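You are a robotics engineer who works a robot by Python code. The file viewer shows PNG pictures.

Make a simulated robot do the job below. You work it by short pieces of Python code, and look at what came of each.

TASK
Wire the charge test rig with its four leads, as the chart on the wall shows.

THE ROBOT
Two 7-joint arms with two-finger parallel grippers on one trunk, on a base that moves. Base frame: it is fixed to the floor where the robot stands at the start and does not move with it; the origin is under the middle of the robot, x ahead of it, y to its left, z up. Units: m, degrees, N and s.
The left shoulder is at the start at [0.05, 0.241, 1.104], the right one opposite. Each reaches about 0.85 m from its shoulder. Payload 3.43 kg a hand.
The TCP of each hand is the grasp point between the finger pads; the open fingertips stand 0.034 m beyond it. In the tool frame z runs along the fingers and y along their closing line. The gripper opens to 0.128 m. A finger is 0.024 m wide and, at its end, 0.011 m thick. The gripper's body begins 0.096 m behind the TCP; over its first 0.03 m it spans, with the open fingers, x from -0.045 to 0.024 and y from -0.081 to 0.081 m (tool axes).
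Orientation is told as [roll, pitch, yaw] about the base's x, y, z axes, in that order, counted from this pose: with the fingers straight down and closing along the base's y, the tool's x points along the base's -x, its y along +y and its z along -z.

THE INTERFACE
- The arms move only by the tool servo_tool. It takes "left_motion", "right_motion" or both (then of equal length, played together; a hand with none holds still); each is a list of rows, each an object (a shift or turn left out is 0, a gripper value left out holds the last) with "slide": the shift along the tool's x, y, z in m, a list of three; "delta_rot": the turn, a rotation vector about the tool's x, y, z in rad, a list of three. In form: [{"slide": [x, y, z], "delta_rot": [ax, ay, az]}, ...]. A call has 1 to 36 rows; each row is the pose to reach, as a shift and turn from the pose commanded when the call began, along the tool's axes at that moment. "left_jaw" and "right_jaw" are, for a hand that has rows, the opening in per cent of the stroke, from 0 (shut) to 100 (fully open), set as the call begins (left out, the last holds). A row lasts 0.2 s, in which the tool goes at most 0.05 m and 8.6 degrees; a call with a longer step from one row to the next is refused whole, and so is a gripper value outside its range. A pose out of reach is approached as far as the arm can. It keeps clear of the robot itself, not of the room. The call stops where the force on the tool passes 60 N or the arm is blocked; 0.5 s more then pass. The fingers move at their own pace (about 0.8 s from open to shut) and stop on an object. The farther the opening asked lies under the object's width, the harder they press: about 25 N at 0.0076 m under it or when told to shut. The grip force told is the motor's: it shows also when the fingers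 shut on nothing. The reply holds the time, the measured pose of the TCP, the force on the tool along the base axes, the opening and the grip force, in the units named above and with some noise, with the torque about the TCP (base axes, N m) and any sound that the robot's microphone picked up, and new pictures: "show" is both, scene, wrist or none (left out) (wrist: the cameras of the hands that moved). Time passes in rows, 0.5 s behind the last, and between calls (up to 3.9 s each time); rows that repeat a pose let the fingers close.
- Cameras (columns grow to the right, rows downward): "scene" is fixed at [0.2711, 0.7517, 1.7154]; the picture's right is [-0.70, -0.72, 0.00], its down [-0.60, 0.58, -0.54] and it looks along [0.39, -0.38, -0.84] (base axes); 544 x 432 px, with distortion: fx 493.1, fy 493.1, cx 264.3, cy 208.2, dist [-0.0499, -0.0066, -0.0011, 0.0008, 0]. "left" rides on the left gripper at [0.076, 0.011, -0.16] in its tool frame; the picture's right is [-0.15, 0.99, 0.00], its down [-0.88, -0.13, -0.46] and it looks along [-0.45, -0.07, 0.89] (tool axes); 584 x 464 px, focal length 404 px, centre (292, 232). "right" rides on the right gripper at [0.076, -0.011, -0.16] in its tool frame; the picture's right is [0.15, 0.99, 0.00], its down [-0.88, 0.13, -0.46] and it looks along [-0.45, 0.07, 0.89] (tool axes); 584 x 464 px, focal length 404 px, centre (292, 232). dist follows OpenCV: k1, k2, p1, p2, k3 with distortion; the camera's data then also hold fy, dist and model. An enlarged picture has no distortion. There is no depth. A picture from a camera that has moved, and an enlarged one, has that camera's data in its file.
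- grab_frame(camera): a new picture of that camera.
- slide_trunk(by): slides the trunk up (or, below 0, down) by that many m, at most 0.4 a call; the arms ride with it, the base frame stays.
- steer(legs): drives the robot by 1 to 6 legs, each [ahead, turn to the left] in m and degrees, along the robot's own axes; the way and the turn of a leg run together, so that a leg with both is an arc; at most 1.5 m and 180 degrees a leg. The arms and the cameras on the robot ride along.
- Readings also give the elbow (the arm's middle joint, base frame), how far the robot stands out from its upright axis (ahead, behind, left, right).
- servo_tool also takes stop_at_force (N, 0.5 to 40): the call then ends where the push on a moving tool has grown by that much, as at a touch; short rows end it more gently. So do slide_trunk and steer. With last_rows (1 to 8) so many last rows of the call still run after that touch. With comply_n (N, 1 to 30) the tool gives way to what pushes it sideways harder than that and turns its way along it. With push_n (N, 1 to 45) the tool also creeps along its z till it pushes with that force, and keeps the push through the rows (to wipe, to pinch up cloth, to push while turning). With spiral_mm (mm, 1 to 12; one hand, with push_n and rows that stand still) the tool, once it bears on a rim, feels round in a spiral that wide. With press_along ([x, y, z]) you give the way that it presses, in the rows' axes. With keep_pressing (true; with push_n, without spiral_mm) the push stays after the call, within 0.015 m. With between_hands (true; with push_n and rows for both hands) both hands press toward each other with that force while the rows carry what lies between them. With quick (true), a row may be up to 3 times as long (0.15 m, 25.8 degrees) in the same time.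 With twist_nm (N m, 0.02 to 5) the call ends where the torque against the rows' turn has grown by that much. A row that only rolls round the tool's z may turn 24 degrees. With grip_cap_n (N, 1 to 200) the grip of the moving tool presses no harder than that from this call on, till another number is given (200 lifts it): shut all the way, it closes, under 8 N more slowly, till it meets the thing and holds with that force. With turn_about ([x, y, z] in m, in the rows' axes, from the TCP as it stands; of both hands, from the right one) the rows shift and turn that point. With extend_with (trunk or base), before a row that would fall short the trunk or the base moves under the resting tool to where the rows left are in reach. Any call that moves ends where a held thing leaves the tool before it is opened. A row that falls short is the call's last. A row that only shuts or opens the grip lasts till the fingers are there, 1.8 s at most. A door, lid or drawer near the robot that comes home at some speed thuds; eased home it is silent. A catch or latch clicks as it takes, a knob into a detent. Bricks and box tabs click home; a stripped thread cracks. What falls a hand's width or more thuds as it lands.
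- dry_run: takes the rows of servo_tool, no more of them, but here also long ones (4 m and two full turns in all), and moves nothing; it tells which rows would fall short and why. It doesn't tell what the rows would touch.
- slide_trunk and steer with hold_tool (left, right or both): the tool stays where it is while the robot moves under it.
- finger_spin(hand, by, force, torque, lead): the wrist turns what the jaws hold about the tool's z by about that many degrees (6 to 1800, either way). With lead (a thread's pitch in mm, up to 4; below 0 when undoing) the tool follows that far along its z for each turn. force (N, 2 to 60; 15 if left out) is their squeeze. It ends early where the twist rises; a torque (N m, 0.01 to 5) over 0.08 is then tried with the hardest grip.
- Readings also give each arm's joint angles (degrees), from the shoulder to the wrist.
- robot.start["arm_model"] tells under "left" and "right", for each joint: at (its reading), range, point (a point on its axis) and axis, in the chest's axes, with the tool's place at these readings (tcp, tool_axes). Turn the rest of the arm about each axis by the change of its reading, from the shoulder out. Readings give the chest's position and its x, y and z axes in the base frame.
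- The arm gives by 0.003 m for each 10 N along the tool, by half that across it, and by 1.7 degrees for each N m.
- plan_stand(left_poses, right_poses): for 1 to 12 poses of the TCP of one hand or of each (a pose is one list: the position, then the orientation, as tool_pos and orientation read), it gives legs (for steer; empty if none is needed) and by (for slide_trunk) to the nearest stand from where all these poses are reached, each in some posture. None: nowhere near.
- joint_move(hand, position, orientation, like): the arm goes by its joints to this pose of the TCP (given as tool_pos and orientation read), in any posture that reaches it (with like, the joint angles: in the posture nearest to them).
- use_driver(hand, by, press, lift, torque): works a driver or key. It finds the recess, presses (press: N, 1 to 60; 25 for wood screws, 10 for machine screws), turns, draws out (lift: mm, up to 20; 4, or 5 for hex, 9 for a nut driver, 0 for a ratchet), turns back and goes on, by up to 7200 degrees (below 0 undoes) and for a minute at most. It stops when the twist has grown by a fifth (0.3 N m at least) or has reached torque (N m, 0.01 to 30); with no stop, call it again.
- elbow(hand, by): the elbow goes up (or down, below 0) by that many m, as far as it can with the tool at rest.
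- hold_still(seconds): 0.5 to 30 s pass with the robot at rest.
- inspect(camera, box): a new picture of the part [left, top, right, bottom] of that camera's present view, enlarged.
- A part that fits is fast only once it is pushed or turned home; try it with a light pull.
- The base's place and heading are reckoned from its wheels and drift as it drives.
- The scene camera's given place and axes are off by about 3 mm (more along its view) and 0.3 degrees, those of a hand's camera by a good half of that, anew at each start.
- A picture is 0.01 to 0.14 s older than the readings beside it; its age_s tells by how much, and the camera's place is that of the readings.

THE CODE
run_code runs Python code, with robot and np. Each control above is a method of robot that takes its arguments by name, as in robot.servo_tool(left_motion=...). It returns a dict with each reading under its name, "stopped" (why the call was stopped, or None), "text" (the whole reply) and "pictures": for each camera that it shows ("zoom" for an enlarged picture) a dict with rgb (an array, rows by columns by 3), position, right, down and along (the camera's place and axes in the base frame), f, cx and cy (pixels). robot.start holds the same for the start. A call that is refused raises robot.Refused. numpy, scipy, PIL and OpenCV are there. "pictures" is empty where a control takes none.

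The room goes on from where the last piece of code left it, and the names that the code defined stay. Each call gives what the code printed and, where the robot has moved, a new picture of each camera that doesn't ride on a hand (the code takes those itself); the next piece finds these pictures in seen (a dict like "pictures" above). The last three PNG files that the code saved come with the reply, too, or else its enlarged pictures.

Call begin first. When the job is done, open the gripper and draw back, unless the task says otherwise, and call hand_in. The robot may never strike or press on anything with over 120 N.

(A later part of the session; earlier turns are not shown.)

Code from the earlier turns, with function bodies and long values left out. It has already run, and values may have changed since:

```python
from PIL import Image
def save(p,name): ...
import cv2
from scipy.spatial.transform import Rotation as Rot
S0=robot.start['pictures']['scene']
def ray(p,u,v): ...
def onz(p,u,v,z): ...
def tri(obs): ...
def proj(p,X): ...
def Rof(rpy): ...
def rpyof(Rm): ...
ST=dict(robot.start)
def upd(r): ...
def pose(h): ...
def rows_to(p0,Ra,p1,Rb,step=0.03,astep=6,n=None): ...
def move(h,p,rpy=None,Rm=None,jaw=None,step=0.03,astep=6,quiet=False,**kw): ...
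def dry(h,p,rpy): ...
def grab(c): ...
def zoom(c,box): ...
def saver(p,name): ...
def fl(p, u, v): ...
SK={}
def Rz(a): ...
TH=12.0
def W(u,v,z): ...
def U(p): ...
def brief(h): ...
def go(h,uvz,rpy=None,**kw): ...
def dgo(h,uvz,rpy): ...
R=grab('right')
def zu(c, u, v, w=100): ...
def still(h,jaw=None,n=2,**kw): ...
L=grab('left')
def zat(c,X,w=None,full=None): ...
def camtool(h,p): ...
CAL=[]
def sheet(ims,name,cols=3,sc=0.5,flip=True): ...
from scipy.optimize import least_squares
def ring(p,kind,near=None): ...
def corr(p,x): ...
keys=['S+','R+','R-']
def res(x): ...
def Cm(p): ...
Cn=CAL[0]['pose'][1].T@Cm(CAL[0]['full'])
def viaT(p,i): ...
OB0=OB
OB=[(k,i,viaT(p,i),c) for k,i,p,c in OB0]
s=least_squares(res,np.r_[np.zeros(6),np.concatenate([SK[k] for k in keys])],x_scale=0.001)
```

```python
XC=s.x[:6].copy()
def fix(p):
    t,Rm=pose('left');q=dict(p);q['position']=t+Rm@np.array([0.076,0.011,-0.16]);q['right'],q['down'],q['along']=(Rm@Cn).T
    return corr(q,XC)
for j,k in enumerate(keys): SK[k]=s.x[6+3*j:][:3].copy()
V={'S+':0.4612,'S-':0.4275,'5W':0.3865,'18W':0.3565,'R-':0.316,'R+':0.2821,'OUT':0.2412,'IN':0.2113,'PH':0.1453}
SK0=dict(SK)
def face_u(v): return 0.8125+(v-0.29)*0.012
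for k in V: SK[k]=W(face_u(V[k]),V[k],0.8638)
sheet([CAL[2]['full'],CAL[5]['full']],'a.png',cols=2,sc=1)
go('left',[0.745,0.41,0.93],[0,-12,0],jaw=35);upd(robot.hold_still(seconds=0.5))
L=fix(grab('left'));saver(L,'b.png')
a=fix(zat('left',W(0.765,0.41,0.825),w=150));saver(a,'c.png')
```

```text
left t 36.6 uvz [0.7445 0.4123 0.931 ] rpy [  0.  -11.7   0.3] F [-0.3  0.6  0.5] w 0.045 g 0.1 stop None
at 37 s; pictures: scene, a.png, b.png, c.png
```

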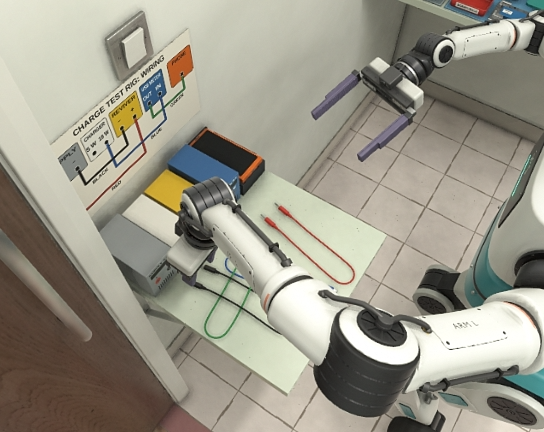

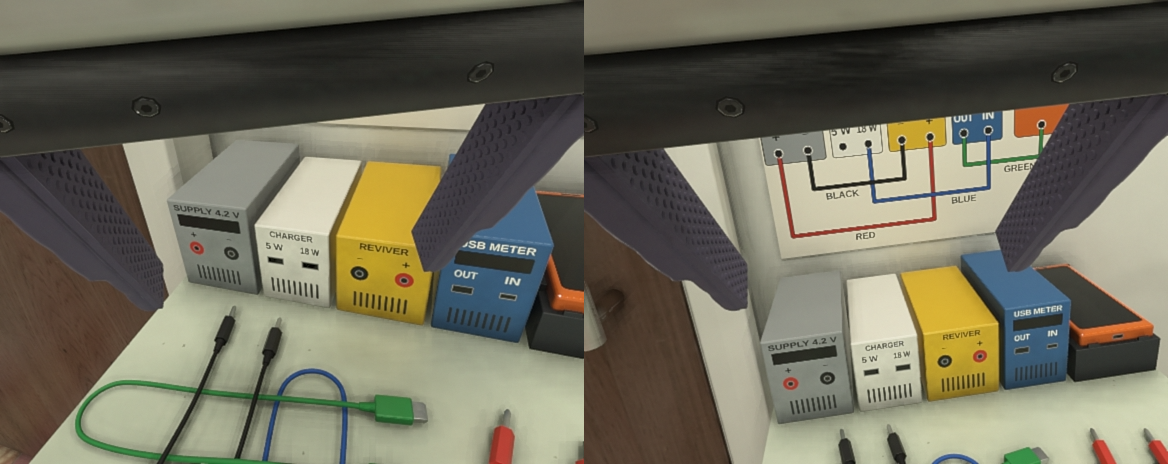

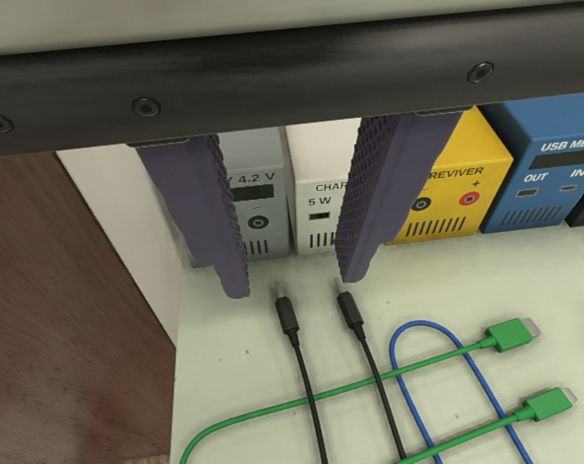

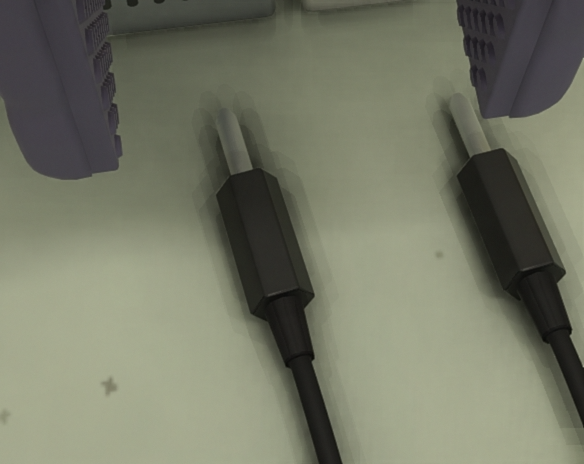

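```python
ZT=0.8203
def pz(p,u,v,z): return U(onz(*fl(p,u,v),z))
for uv in [(224,108),(242,184),(283,308),(300,360),(455,93),(487,164),(535,279)]: print(pz(a,*uv,ZT+0.005))
print('width',np.linalg.norm(pz(a,250,312,ZT+.005)-pz(a,314,293,ZT+.005)))
def vedge(obs):
    A=[];b=[]
    for p,u,v in obs:
        o,d=ray(*fl(p,u,v));n=np.array([-d[1],d[0]]);n/=np.linalg.norm(n);A.append(n);b.append(n@o[:2])
    x=np.linalg.lstsq(np.array(A),np.array(b),rcond=None)[0];return U([*x,0])[:2],np.array(A)@x-b
print(vedge([(CAL[2]['full'],120,143),(CAL[5]['full'],71,148),(CAL[5]['full'],166,463),(L,55,152),(L,175,362),(R,338,140),(S0,543-0,431-150)][:5]))
print(vedge([(CAL[2]['full'],172,140),(CAL[5]['full'],132,143),(R,343,140)]))
```

```text
[0.7914 0.4201 0.8253]
[0.7754 0.4188 0.8253]
[0.7512 0.4149 0.8253]
[0.7419 0.4134 0.8253]
[0.788  0.3782 0.8253]
[0.7726 0.3757 0.8253]
[0.7499 0.3726 0.8253]
width 0.011099352589299553
(array([0.8257, 0.5297]), array([ 0.0054, -0.0016,  0.0071, -0.0011, -0.0096]))
(array([0.8707, 0.4997]), array([-0.0028,  0.0019,  0.0013]))
at 37 s; pictures: none, as the robot has not moved
```

```python
def Rs(rpy): return Rof([rpy[0],rpy[1],rpy[2]+TH])
def tipgo(F,rpy,**kw):
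    Rm=Rs(rpy);return move('left',W(*F)-0.034*Rm[:,2],Rm=Rm,**kw)
def tip():
    t,Rm=pose('left');return U(t+0.034*Rm[:,2])
def rel(d,rot=None,about=None,step=0.01,n=None,h='left',jaw=None,hold=0,quiet=False,astep=4,**kw):
    t,Rm=pose(h);dp=Rm.T@W(*d);rv=np.zeros(3) if rot is None else Rm.T@W(*np.radians(rot))
    n=n or int(max(1,np.ceil(np.linalg.norm(dp)/step-1e-6),np.ceil(np.degrees(np.linalg.norm(rv))/astep)))
    rows=[{'slide':(dp*(i+1)/n).tolist(),'delta_rot':(rv*(i+1)/n).tolist()} for i in range(n)]
    rows+=[rows[-1]]*hold
    a={h+'_motion':rows}
    if jaw is not None:a[h+'_jaw']=jaw
    if about is not None: a['turn_about']=list(map(float,about))
    r=upd(robot.servo_tool(**a,**kw))
    if not quiet: brief(h); print('   tip',tip())
    return r
def dirv(y): return np.array([np.cos(np.radians(y)),np.sin(np.radians(y)),0])
def jw(mm): return mm/128*100
C=np.array([0.7633,0.4168,0]);yaw=7.6
F=C-0.003*dirv(yaw)
tipgo([F[0],F[1],ZT+0.04],[0,-12,yaw],jaw=jw(27))
tipgo([F[0],F[1],ZT+0.016],[0,-12,yaw],step=0.01);print(tip())
a=fix(zat('left',W(*tip()),w=150));saver(a,'a.png')
b=zat('right',W(*tip()));saver(b,'b.png')
```

```text
left t 38.0 uvz [0.7536 0.4133 0.8922] rpy [  0.1 -11.9   7.4] F [0.2 0.3 0. ] w 0.0271 g 0.0 stop None
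left t 39.0 uvz [0.7538 0.416  0.8703] rpy [  0.1 -11.9   7.3] F [ 0.6 -0.6  0.5] w 0.0271 g 0.1 stop None
[0.7607 0.4169 0.837 ]
at 39 s; pictures: scene, a.png, b.png
```

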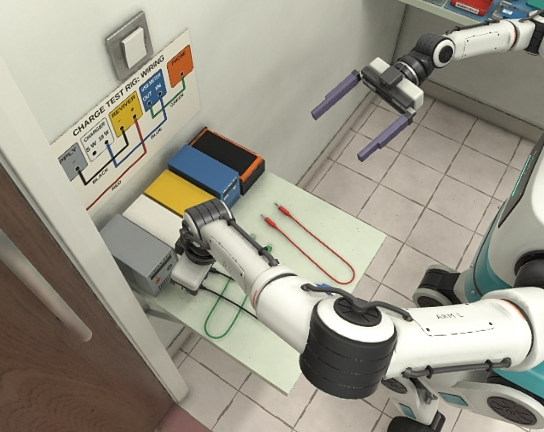

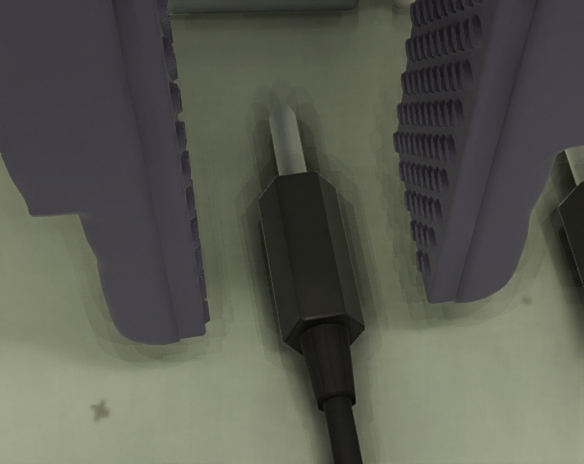

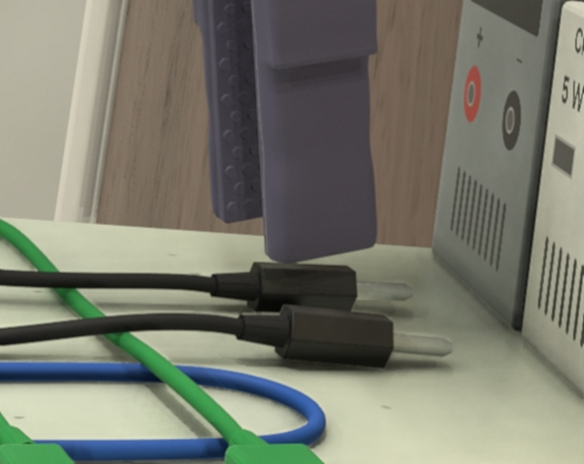

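```python
rel([0,0,-0.008],step=0.004)
r=rel([0,0,-0.010],step=0.0007,stop_at_force=3);print(r['text'])
b=zat('right',W(*tip()));saver(b,'b.png')
```

```text
left t 39.8 uvz [0.7523 0.4165 0.8625] rpy [  0.1 -11.9   7.3] F [0.5 0.1 0.8] w 0.0271 g 0.2 stop None
   tip [0.7593 0.4174 0.8292]
left t 43.3 uvz [0.7528 0.416  0.8561] rpy [  0.1 -11.9   7.3] F [ 0.1  0.3 -0.4] w 0.0271 g 0.1 stop stopped in row 15 (left hand): the force on the tool changed by as much as was asked; the commanded pose now lies on the row's line, as far along as the tool got
   tip [0.7598 0.4169 0.8228]
time_s: 43.3
left_tool_pos: [0.6499, 0.5634, 0.8561]
left_orientation: [0.1, -11.9, 19.3]
left_ft_force: [0.0, 0.3, -0.4]
left_torque: [0.02, 0.03, 0.02]
left_width: 0.0271
left_finger_force: 0.1
left_joint angles: [-57.4, 136.0, 34.3, 85.5, 110.8, -53.0, 34.7]
left_elbow: [0.334, 0.5871, 1.2136]
right_tool_pos: [0.6412, 0.1561, 0.981]
right_orientation: [0.6, -70.3, 81.4]
right_ft_force: [-0.3, 0.1, -0.4]
right_torque: [0.05, 0.0, -0.02]
right_width: 0.128
right_finger_force: 0.1
right_joint angles: [63.0, 55.3, -66.2, 118.4, 99.1, -30.0, -22.7]
right_elbow: [0.4931, -0.3377, 1.0249]
left joints allow a turn about the tool's z of: [210.0, -140.0]
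trunk travel left (down, up): [-0.275, 0.126]
robot x, y, heading: [0.1749, 0.0942, 11.6]
stands out: [0.584, 0.28, 0.52, 0.554]
chest position: [0.1767, 0.0919, 1.1029]
chest axes: [[0.9791, 0.2036, 0.0001], [-0.2036, 0.9791, 0.0], [0.0, 0.0, 1.0]]
stopped in row 15 (left hand): the force on the tool changed by as much as was asked; the commanded pose now lies on the row's line, as far along as the tool got
at 43 s; pictures: scene, b.png
```

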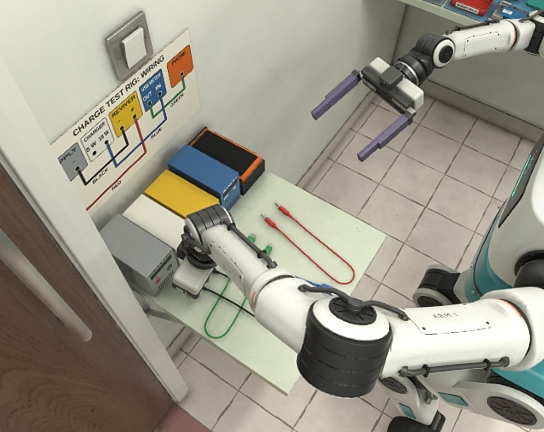

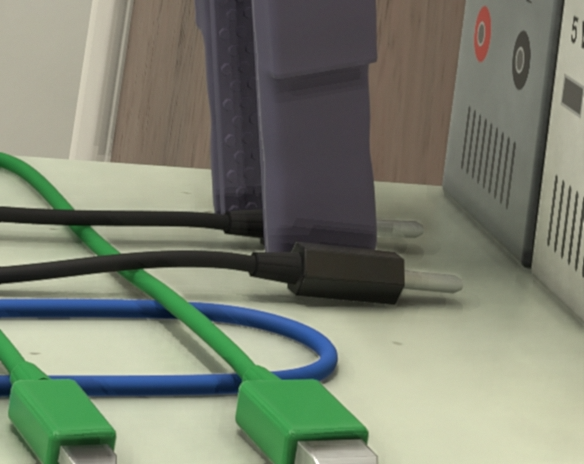

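```python
rel([0,0,0.0006],n=1)
still('left',jaw=0,n=3);brief('left');G=tip();print(G)
a=fix(zat('left',W(*tip()),w=110));saver(a,'a.png')
rel([0,0,0.039],step=0.005)
b=zat('right',W(*tip())+W(0.02,0,0));saver(b,'b.png')
c=fix(zat('left',W(*tip())+W(0.02,0,0),w=130));saver(c,'c.png')
```

```text
left t 43.5 uvz [0.7528 0.416  0.8561] rpy [  0.1 -11.9   7.3] F [-0.1  0.8  0.3] w 0.0271 g 0.1 stop None
   tip [0.7598 0.4169 0.8228]
left t 44.7 uvz [0.7521 0.4164 0.856 ] rpy [  0.1 -11.9   7.8] F [ 0.3 -1.1  0.3] w 0.0102 g 24.9 stop None
[0.7591 0.4174 0.8227]
left t 46.7 uvz [0.7531 0.4159 0.8971] rpy [  0.1 -11.9   7.9] F [ 0.5 -0.3 -1.2] w 0.0102 g 24.7 stop None
   tip [0.7601 0.4169 0.8638]
at 47 s; pictures: scene, a.png, b.png, c.png
```

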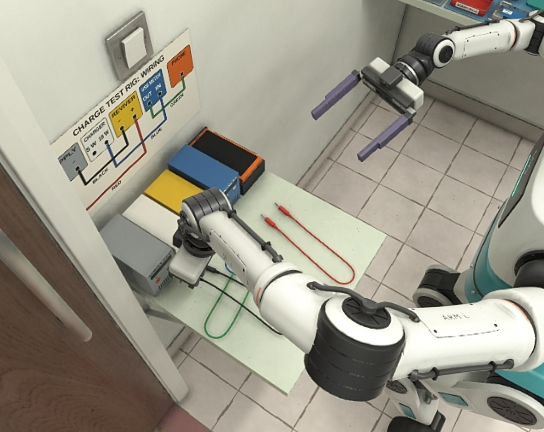

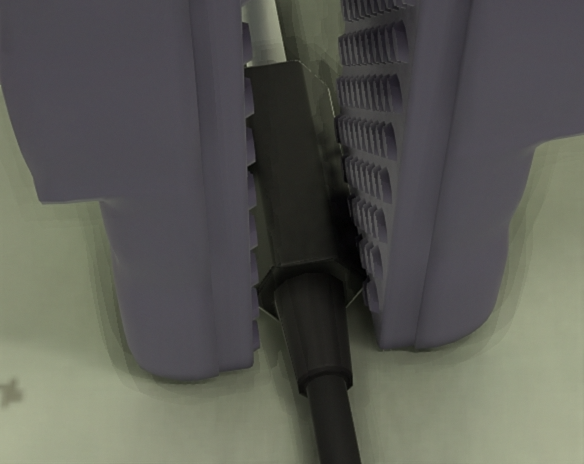

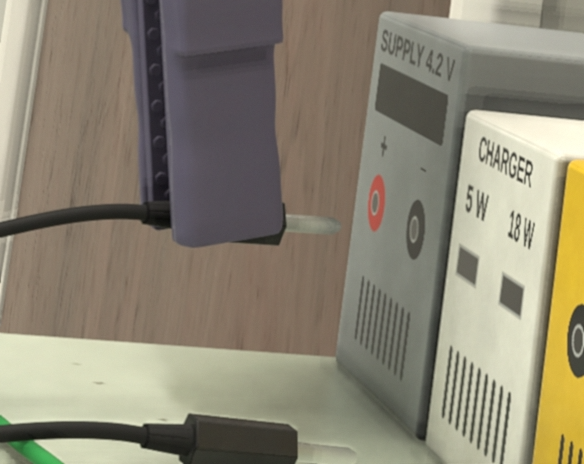

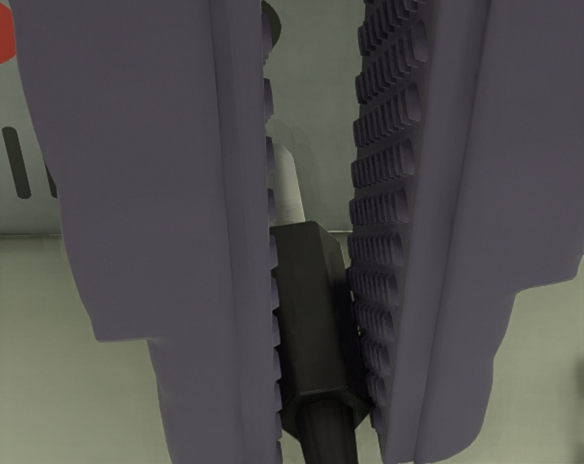

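```python
YAW=-0.5
def look(k,wl=None,names=('a.png','b.png')):
    global ZL,ZR
    upd(robot.hold_still(seconds=0.5))
    X=SK[k]-W(0.006,0,0)
    fL=fix(grab('left'));ZL=fix(zat('left',X,full=fL,w=wl));ZR=zat('right',X)
    for p,nm in zip((ZL,ZR),names):
        big(p,X,nm)
def big(p,X,nm,half=(146,116),sc=3):
    im=np.ascontiguousarray(p['rgb'][::-1,::-1]);u,v=proj(p,X);u=583-u;v=463-v
    if p is ZL: half=(219,174);sc=2
    x0=int(np.clip(round((u-half[0])/10)*10,0,584-2*half[0]));y0=int(np.clip(round((v-half[1])/10)*10,0,464-2*half[1]))
    c=cv2.resize(im[y0:y0+2*half[1],x0:x0+2*half[0]],None,fx=sc,fy=sc,interpolation=cv2.INTER_CUBIC)
    c=(255*(c/255.)**0.7).astype(np.uint8)
    p['crop']=(x0,y0,sc);Image.fromarray(c).save(nm)
def cp(p,u,v):
    x0,y0,sc=p['crop'];return fl(p,x0+(u+0.5)/sc-0.5,y0+(v+0.5)/sc-0.5)
tipgo([0.778,0.4278,0.8613],[0,-12,YAW],step=0.005,astep=2);print(tip())
look('S-')
```

```text
left t 48.2 uvz [0.7707 0.4274 0.8927] rpy [ -0.1 -12.4  -0.7] F [ 0.1 -0.2 -0.1] w 0.0102 g 25.1 stop None
[0.778  0.4273 0.8595]
at 49 s; pictures: scene, a.png, b.png
```

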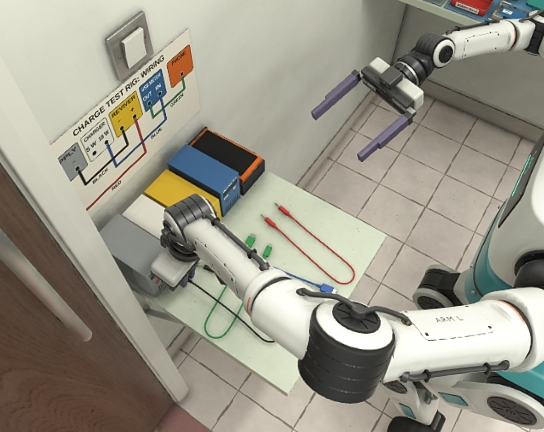

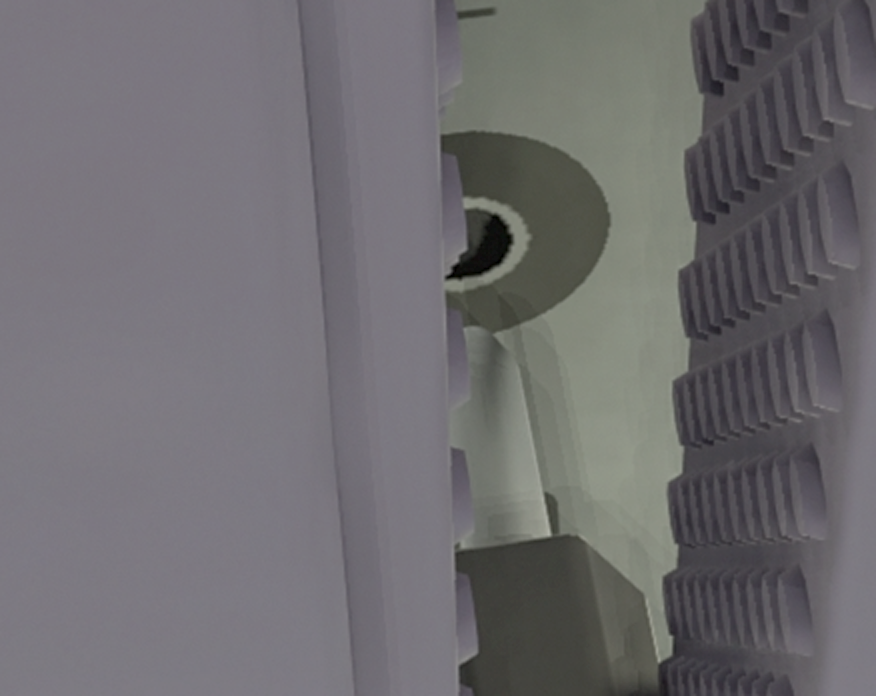

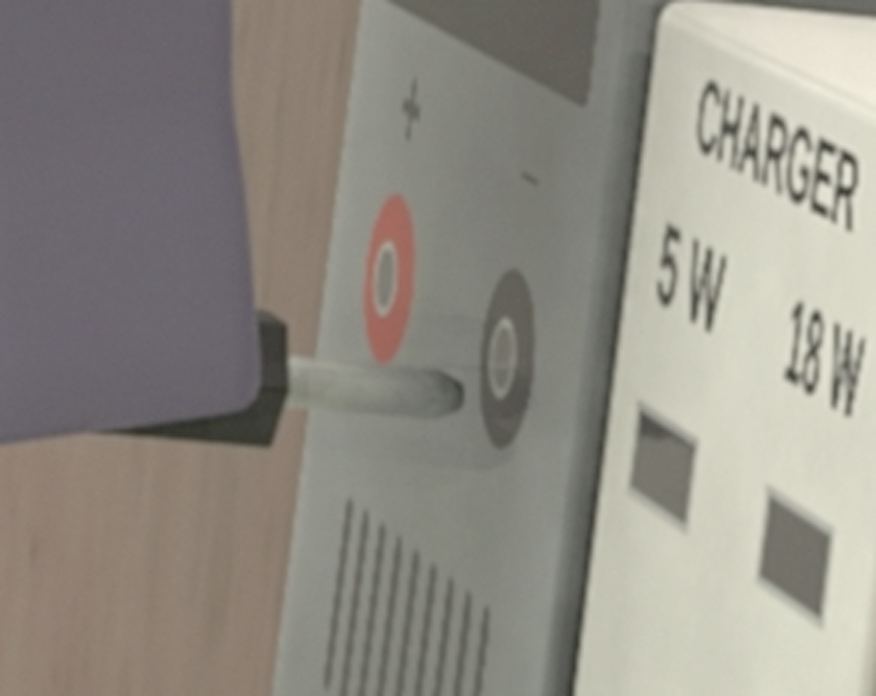

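```python
def delta(sl,sr,tl,tr,bl=None,br=None):
    S,e1=tri([cp(ZL,*sl),cp(ZR,*sr)]);T,e2=tri([cp(ZL,*tl),cp(ZR,*tr)])
    print('socket',U(S),e1,'tip',U(T),e2,'S-T mm',U(S-T)*1000)
    if bl:
        B,e3=tri([cp(ZL,*bl),cp(ZR,*br)]);d=U(T-B);print('base',U(B),e3,'len',np.linalg.norm(d),'yaw',np.degrees(np.arctan2(d[1],d[0])),'up',np.degrees(np.arctan2(d[2],d[0])))
    return U(S-T)
D=delta((463,244),(502,358),(468,338),(463,395),(509,590),(285,382))
```

```text
socket [0.8134 0.4257 0.8648] [0.3, 0.3] tip [0.8106 0.426  0.8615] [0.3, 0.3] S-T mm [ 2.8451 -0.3253  3.2604]
base [0.7955 0.4264 0.8614] [0.3, 0.3] len 0.015059947485268085 yaw -1.2888180820096518 up 0.683109199666004
at 49 s; pictures: none, as the robot has not moved
```

```python
rel([0,-0.0003,0.0032],n=2,hold=1)
look('S-')
```

```text
left t 49.4 uvz [0.7705 0.4292 0.8962] rpy [ -0.1 -12.4  -0.7] F [ 0.1 -0.   0.4] w 0.0102 g 24.9 stop None
   tip [0.7778 0.429  0.863 ]
at 50 s; pictures: scene, a.png, b.png
```

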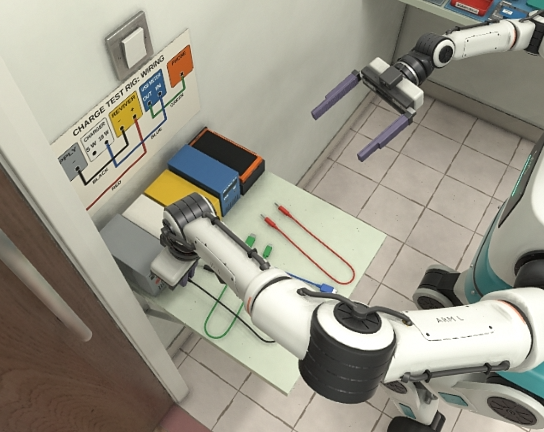

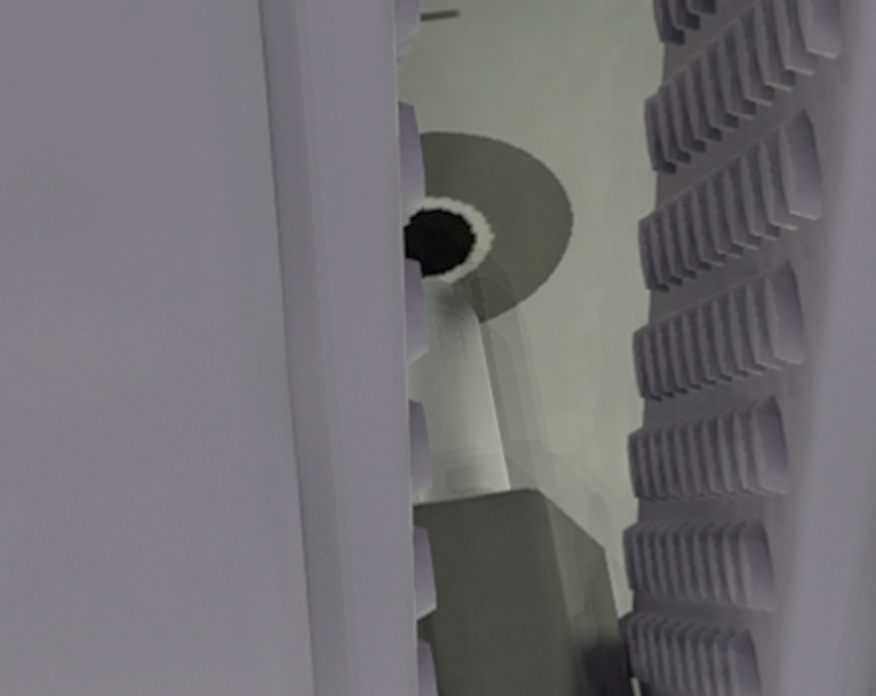

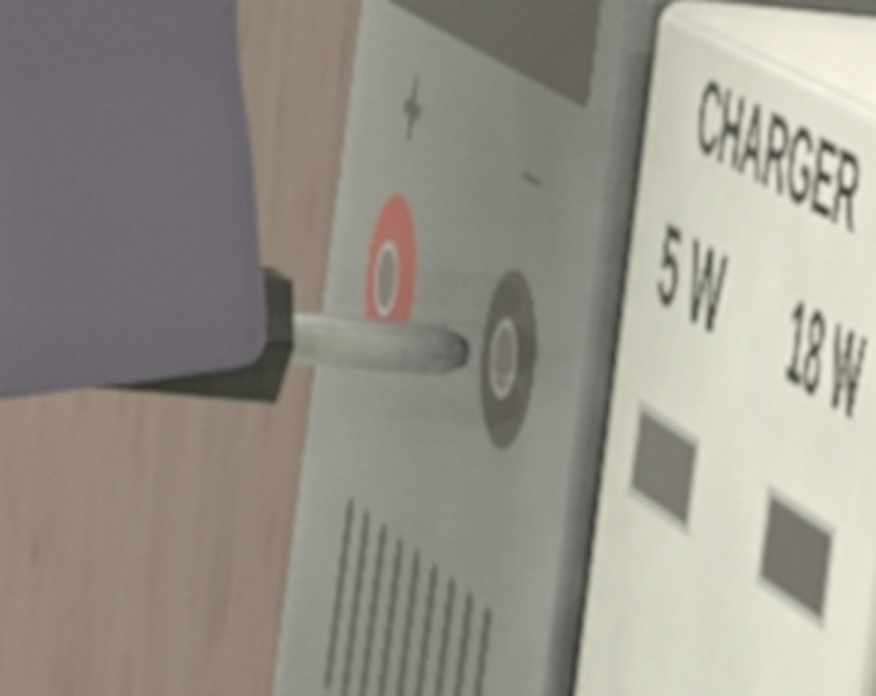

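```python
D=delta((426,244),(503,358),(430,290),(468,352))
def push(d,f,step=0.001,**kw):
    r=rel(dirv(YAW)*d,step=step,stop_at_force=f,**kw)
    for l in r['text'].split('\n'):
        if 'sound' in l or 'click' in l or 'hear' in l: print(l)
    return r
r=push(0.009,8)
r=push(0.005,10)
look('S-')
```

```text
socket [0.814  0.4274 0.8645] [0.3, 0.3] tip [0.811  0.4276 0.8647] [0.3, 0.3] S-T mm [ 2.9956 -0.2378 -0.1837]
left t 52.2 uvz [0.7783 0.4295 0.8952] rpy [  0.  -12.3  -0.7] F [-0.9 -0.5  0.2] w 0.0102 g 25.2 stop None
   tip [0.7855 0.4294 0.862 ]
left t 53.6 uvz [0.7831 0.4284 0.8964] rpy [ -0.1 -12.   -0.8] F [-3.2 -0.3 -0.7] w 0.0102 g 24.7 stop None
   tip [0.7902 0.4283 0.8631]
at 54 s; pictures: scene, a.png, b.png
```

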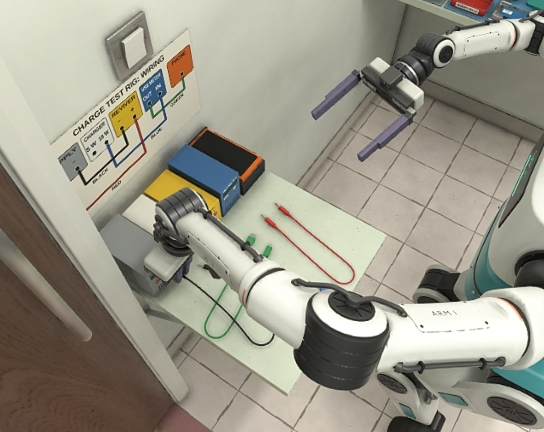

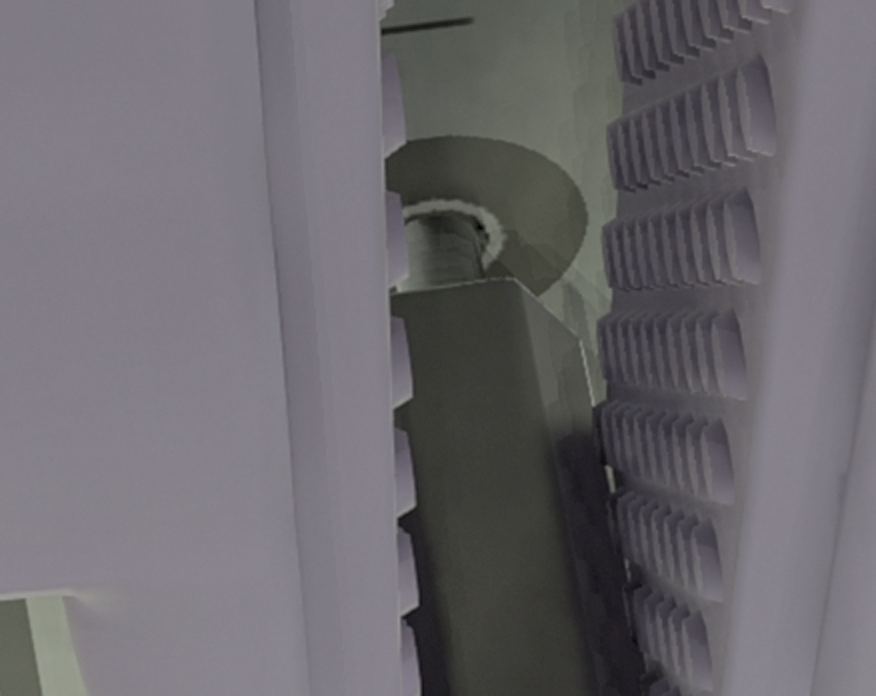

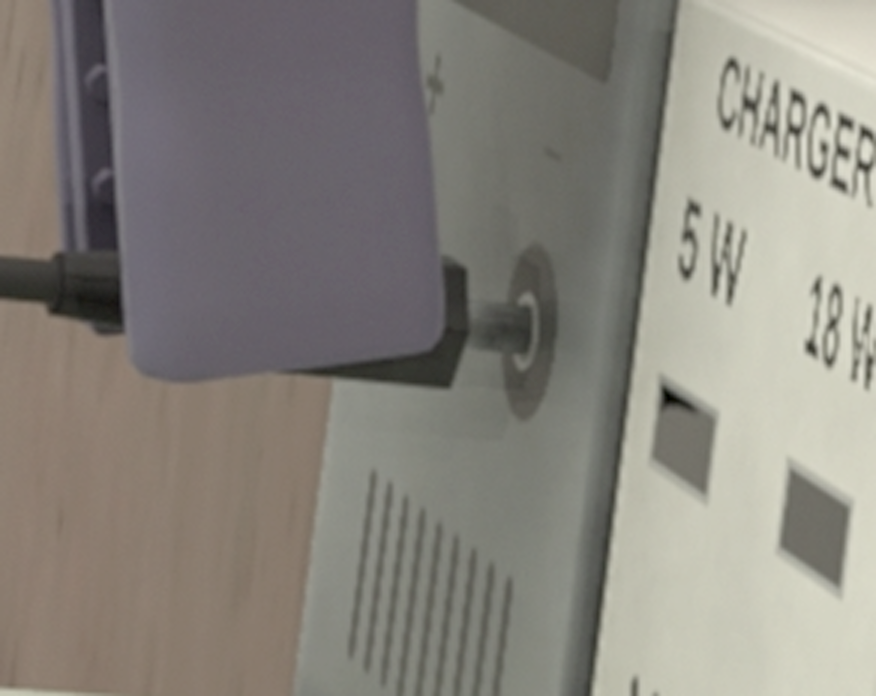

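```python
for i in range(4):
    r=push(0.003,12,step=0.00075)
    if r['stopped'] or U(ST['left_ft_force'])[0]<-12: break
look('S-');brief('left')
```

```text
left t 55.1 uvz [0.7836 0.4283 0.8967] rpy [  0.  -11.8  -0.8] F [-7.1  0.4  0.5] w 0.0102 g 25.1 stop None
   tip [0.7905 0.4282 0.8634]
left t 56.2 uvz [0.787  0.4279 0.8956] rpy [  0.  -11.5  -0.8] F [-10.5  -0.    1.6] w 0.0102 g 25.0 stop None
   tip [0.7937 0.4278 0.8623]
left t 57.3 uvz [0.7903 0.427  0.8945] rpy [  0.  -11.6  -0.8] F [-8.5 -0.7  1.1] w 0.0102 g 25.0 stop None
   tip [0.7971 0.4269 0.8612]
heard: snap
left t 58.3 uvz [0.7899 0.4273 0.8958] rpy [  0.  -11.3  -0.8] F [-11.2  -0.1   2.4] w 0.0102 g 24.9 stop None
   tip [0.7966 0.4272 0.8625]
left t 58.8 uvz [0.7899 0.4273 0.8959] rpy [  0.  -11.3  -0.8] F [-12.4  -1.    0.7] w 0.0102 g 24.9 stop None
at 59 s; pictures: scene, a.png, b.png
```

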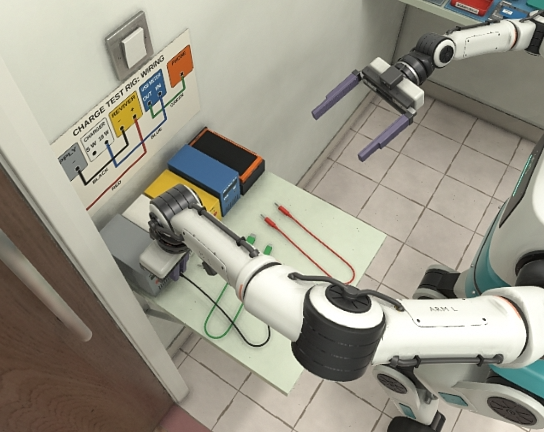

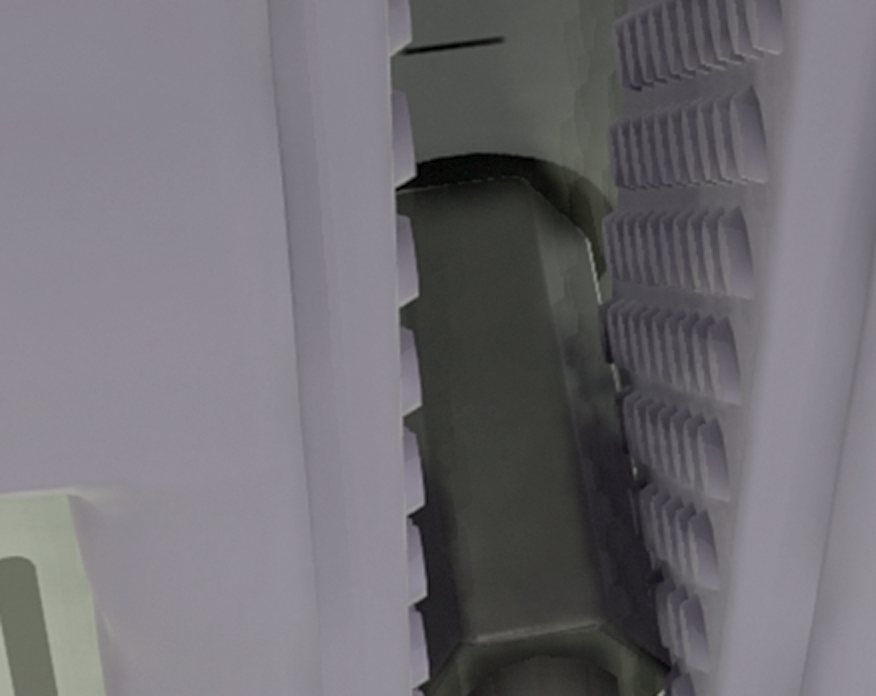

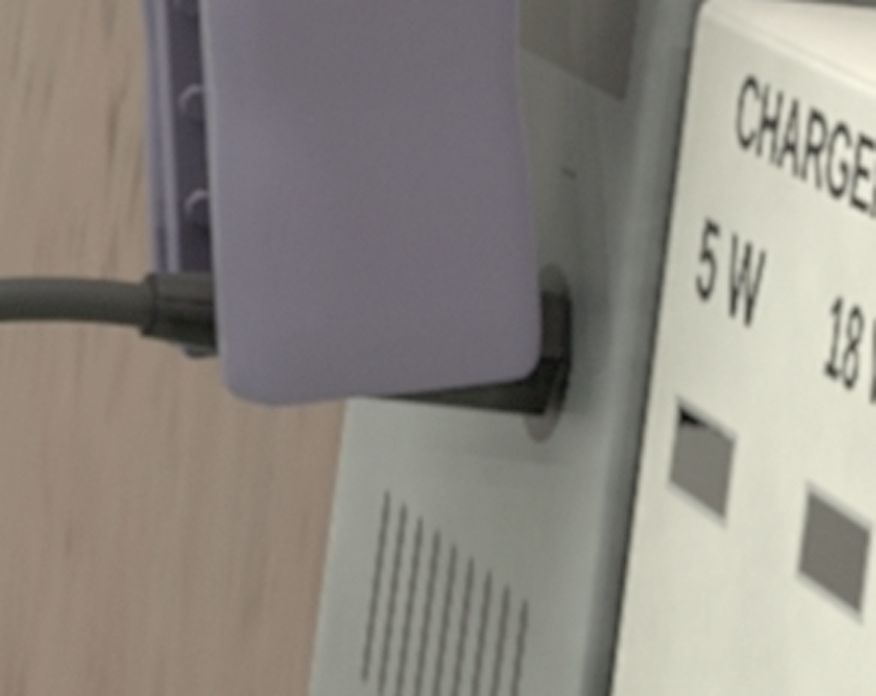

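```python
def Fu():
    upd(robot.hold_still(seconds=0.6));return U(ST['left_ft_force'])
def ease(target=0.,k=0.00055):
    for i in range(6):
        f=Fu();print('  F',np.round(f,1),'tip',tip())
        if f[0]>target-0.7: break
        rel(dirv(YAW)*max(-0.005,(f[0]-target)*k),n=3,quiet=True)
ease(2.0)
rel(dirv(YAW)*0.001,n=1)
still('left',jaw=jw(19),n=3);brief('left')
rel([-0.004,0,0.03],step=0.005)
rel([-0.03,0,0.04],jaw=jw(45))
L=fix(grab('left'));saver(L,'a.png')
b=zat('right',SK['S-']-W(0.02,0,0.01));saver(b,'b.png')
```

```text
F [-12.2  -1.5   2.5] tip [0.7966 0.4272 0.8626]
  F [-3.6 -0.9  0.6] tip [0.7966 0.427  0.8622]
  F [ 2.9  0.3 -2.8] tip [0.7966 0.4271 0.8621]
left t 62.6 uvz [0.7894 0.4272 0.8953] rpy [ -0.1 -12.2  -0.8] F [ 2.   0.9 -2.1] w 0.0102 g 24.6 stop None
   tip [0.7966 0.4271 0.8621]
left t 63.8 uvz [0.7891 0.427  0.8968] rpy [ -0.1 -12.3  -0.7] F [0.7 0.7 0.6] w 0.0192 g 0.0 stop None
left t 65.6 uvz [0.7843 0.4284 0.9268] rpy [ -0.1 -12.3  -0.7] F [ 0.6 -0.1  0.3] w 0.0192 g 0.0 stop None
   tip [0.7915 0.4282 0.8936]
left t 67.0 uvz [0.7559 0.4278 0.9665] rpy [ -0.1 -12.4  -0.7] F [ 0.5 -0.1  0.6] w 0.0454 g 0.1 stop None
   tip [0.7632 0.4276 0.9333]
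at 67 s; pictures: scene, a.png, b.png
```

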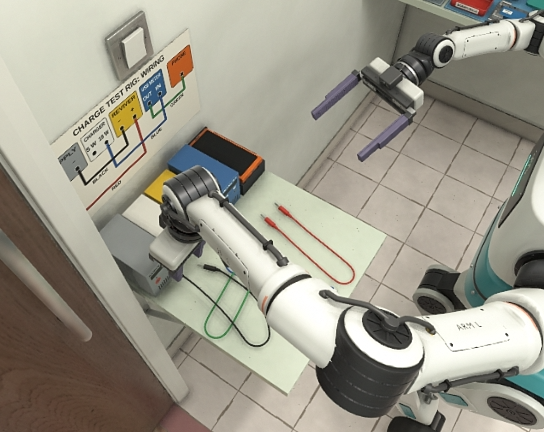

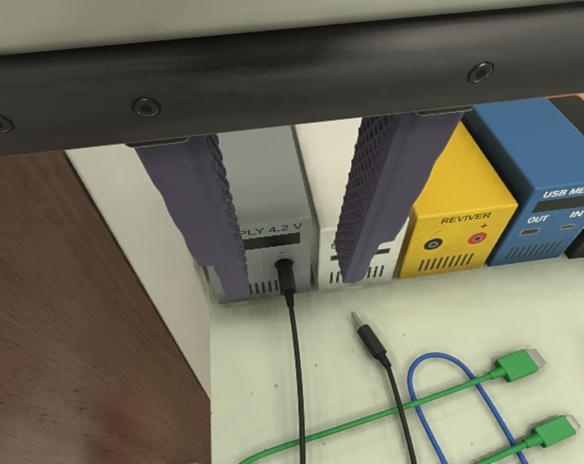

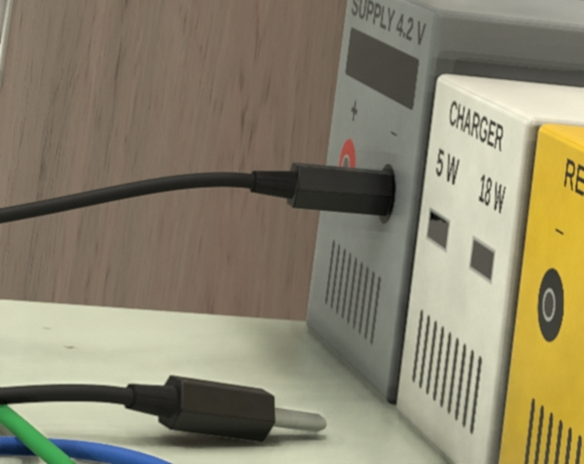

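```python
def overview(u=0.66,v=0.30,z=1.03,pitch=-5):
    global L,R
    go('left',[u,v,z],[0,pitch,0],jaw=100);upd(robot.hold_still(seconds=0.5))
    L=fix(grab('left'))
    Image.fromarray(cv2.resize(np.ascontiguousarray(L['rgb'][::-1,::-1]),None,fx=2,fy=2,interpolation=cv2.INTER_CUBIC)).save('a.png')
    L['crop']=(0,0,2)
    R=grab('right');saver(R,'b.png')
overview()
```

```text
left t 68.7 uvz [0.6604 0.298  1.0297] rpy [ 0.2 -4.6  0. ] F [ 0.   0.7 -1. ] w 0.128 g 0.1 stop None
at 69 s; pictures: scene, a.png, b.png
```

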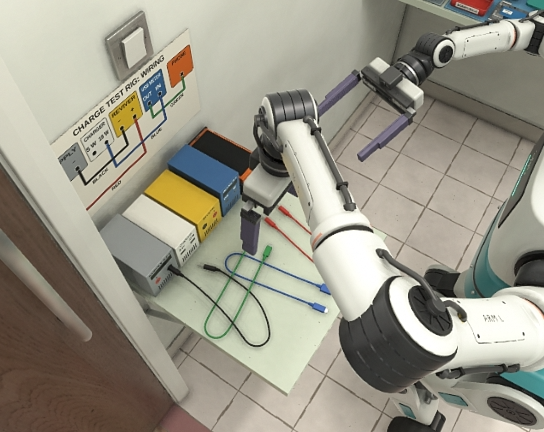

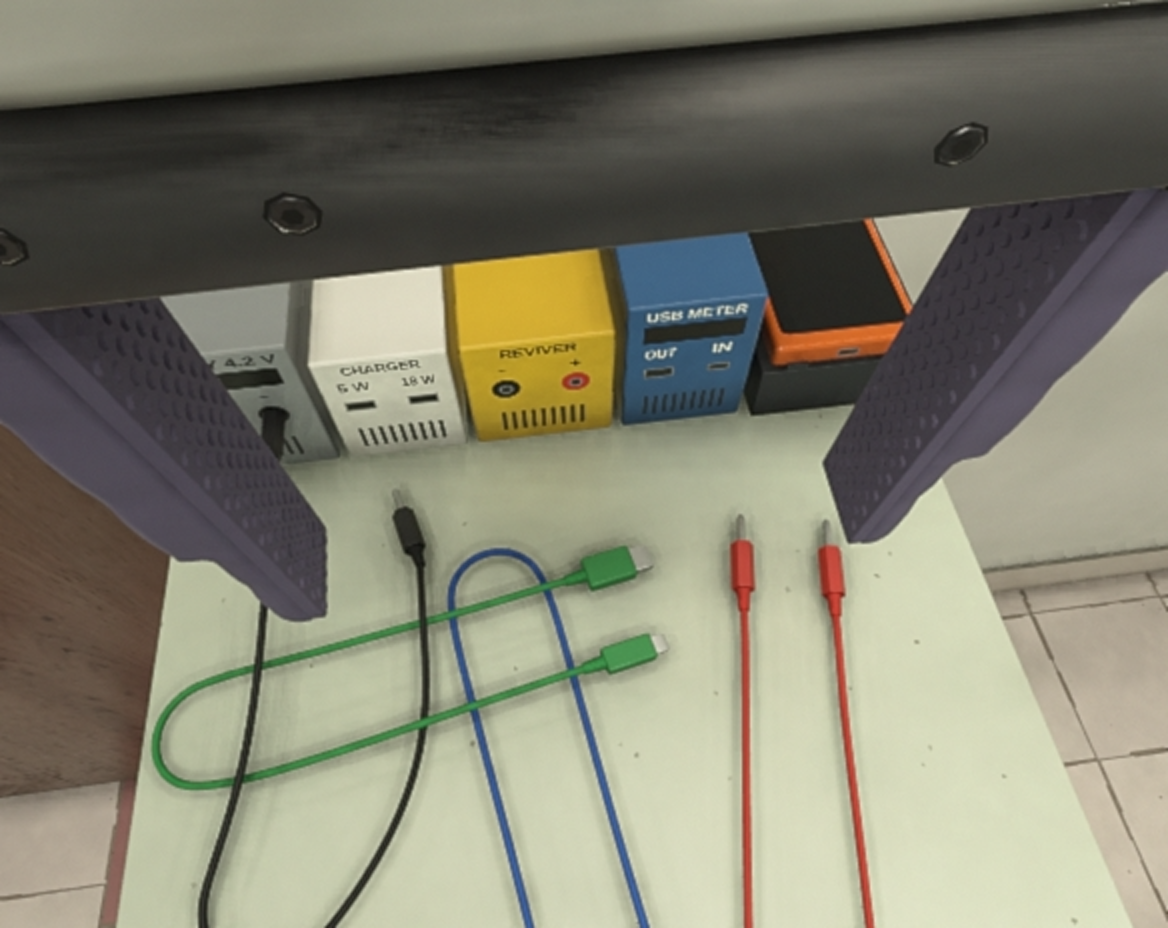

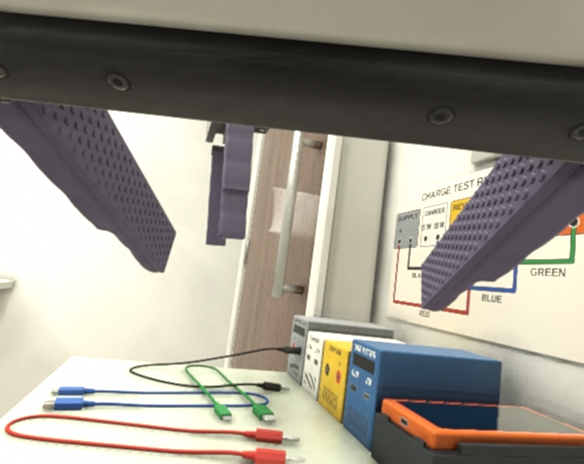

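```python
def cz(p,u,v,z): return U(onz(*cp(p,u,v),z))
for uv in [(741,515),(742,565),(743,610),(831,568),(610,567),(630,653),(408,527)]: print(cz(L,*uv,ZT+0.005))
def top(p,c,z,half=0.04,ppm=10,name='a.png',marks=None):
    # top view: up=+u, left=+v ; grid every 10 mm
    global TV
    n=int(2*half*1000*ppm);g=(np.arange(n)-n/2)/ppm/1000
    uu=c[0]-g[:,None]+0*g[None,:];vv=c[1]-g[None,:]+0*g[:,None]
    X=np.stack([uu,vv,0*uu+z],-1)@Rz(TH).T-p['position']
    d=X@p['along'];mx=p['cx']+p['f']*(X@p['right'])/d;my=p['cy']+p['f']*(X@p['down'])/d
    im=cv2.remap(p['rgb'],mx.astype(np.float32),my.astype(np.float32),cv2.INTER_CUBIC)
    im=(255*(im/255.)**0.8).astype(np.uint8)
    TV=(np.array(c[:2]),n,ppm)
    if marks:
        for poly in marks:
            pts=np.array([[n/2-(q[1]-c[1])*1000*ppm,n/2-(q[0]-c[0])*1000*ppm] for q in poly]).round().astype(np.int32)
            cv2.polylines(im,[pts],True,(255,0,255),1)
    Image.fromarray(im).save(name)
def tv(x,y):
    c,n,ppm=TV;return np.array([c[0]-(y-n/2)/ppm/1000,c[1]-(x-n/2)/ppm/1000,0])
def hover(C,yaw,pitch,h=0.005,op=45,zh=0.06):
    global ZP
    tipgo([C[0],C[1],ZT+zh]+0.012*dirv(yaw),[0,pitch,yaw],jaw=jw(op));upd(robot.hold_still(seconds=0.5))
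    ZP=fix(zat('left',W(C[0],C[1],ZT+h),w=170,full=fix(grab('left'))));top(ZP,C,ZT+h)
C=cz(L,742,565,ZT+0.005)
hover(C,-5,-16)
```

```text
[0.7468 0.2088 0.8253]
[0.7205 0.2149 0.8253]
[0.6984 0.2201 0.8253]
[0.7126 0.1737 0.8253]
[0.729  0.2773 0.8253]
[0.6861 0.2753 0.8253]
[0.7651 0.372  0.8253]
left t 71.0 uvz [0.7222 0.2171 0.9145] rpy [ -0.2 -16.1  -5. ] F [0.  0.7 0.1] w 0.0457 g 0.0 stop None
at 71 s; pictures: scene, a.png
```

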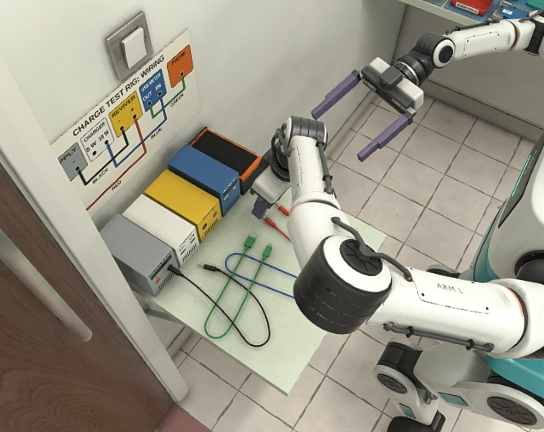

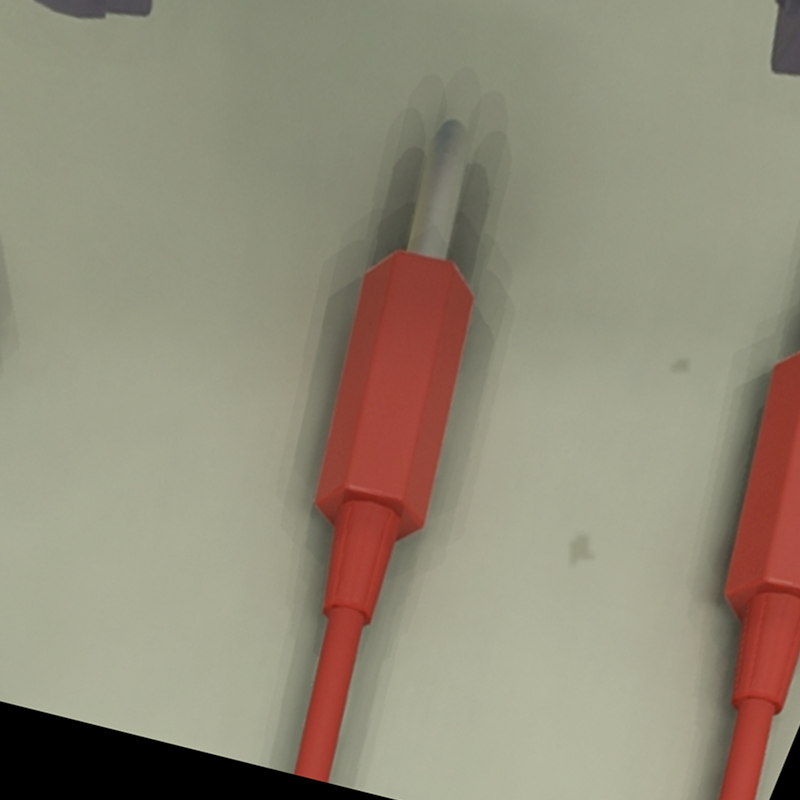

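```python
def axis(front,rear):
    f,r=tv(*front),tv(*rear);d=f-r;y=np.degrees(np.arctan2(d[1],d[0]));print('front',f,'len',np.linalg.norm(d),'yaw',y);return f,y
def down(front,yaw,pitch,op,back=0.0155,z0=0.03):
    F=front-back*dirv(yaw);zc=ZT+0.012*np.sin(np.radians(abs(pitch)))
    tipgo([F[0],F[1],zc+z0],[0,pitch,yaw],jaw=jw(op),step=0.015,quiet=True)
    tipgo([F[0],F[1],zc+0.006],[0,pitch,yaw],step=0.005,quiet=True)
    r=rel([0,0,-0.012],step=0.0007,stop_at_force=3)
    print('z above expected mm',(tip()[2]-zc)*1000)
def grip():
    rel([0,0,0.0005],n=1,quiet=True)
    still('left',jaw=0,n=3);brief('left');print('tip',tip())
def pics(d=(0.012,0,0),w=130):
    X=W(*(tip()+d))
    a=fix(zat('left',X,w=w));saver(a,'a.png')
    b=zat('right',X);saver(b,'b.png')
f,yaw=axis((420,285),(370,515))
down(f,yaw,-16,25)
grip()
rel([0,0,0.04],step=0.005)
pics()
```

```text
front [0.732  0.2129 0.    ] len 0.02353720459187955 yaw -12.264773727892461
left t 76.8 uvz [0.7083 0.2184 0.8558] rpy [  0.1 -16.  -12.1] F [ 0.3 -0.6  0.2] w 0.0255 g 0.1 stop stopped in row 12 (left hand): the force on the tool changed by as much as was asked; the commanded pose now lies on the row's line, as far along as the tool got
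   tip [0.7175 0.2165 0.8231]
z above expected mm -0.4904961528198193
left t 78.4 uvz [0.7083 0.2186 0.8558] rpy [  0.  -16.  -12.5] F [-0.1  0.4 -0.3] w 0.0104 g 25.5 stop None
tip [0.7175 0.2166 0.8231]
left t 80.4 uvz [0.7083 0.2187 0.8968] rpy [  0.  -16.  -12.6] F [-0.2 -0.1  0. ] w 0.0104 g 25.5 stop None
   tip [0.7174 0.2167 0.8641]
at 80 s; pictures: scene, a.png, b.png
```

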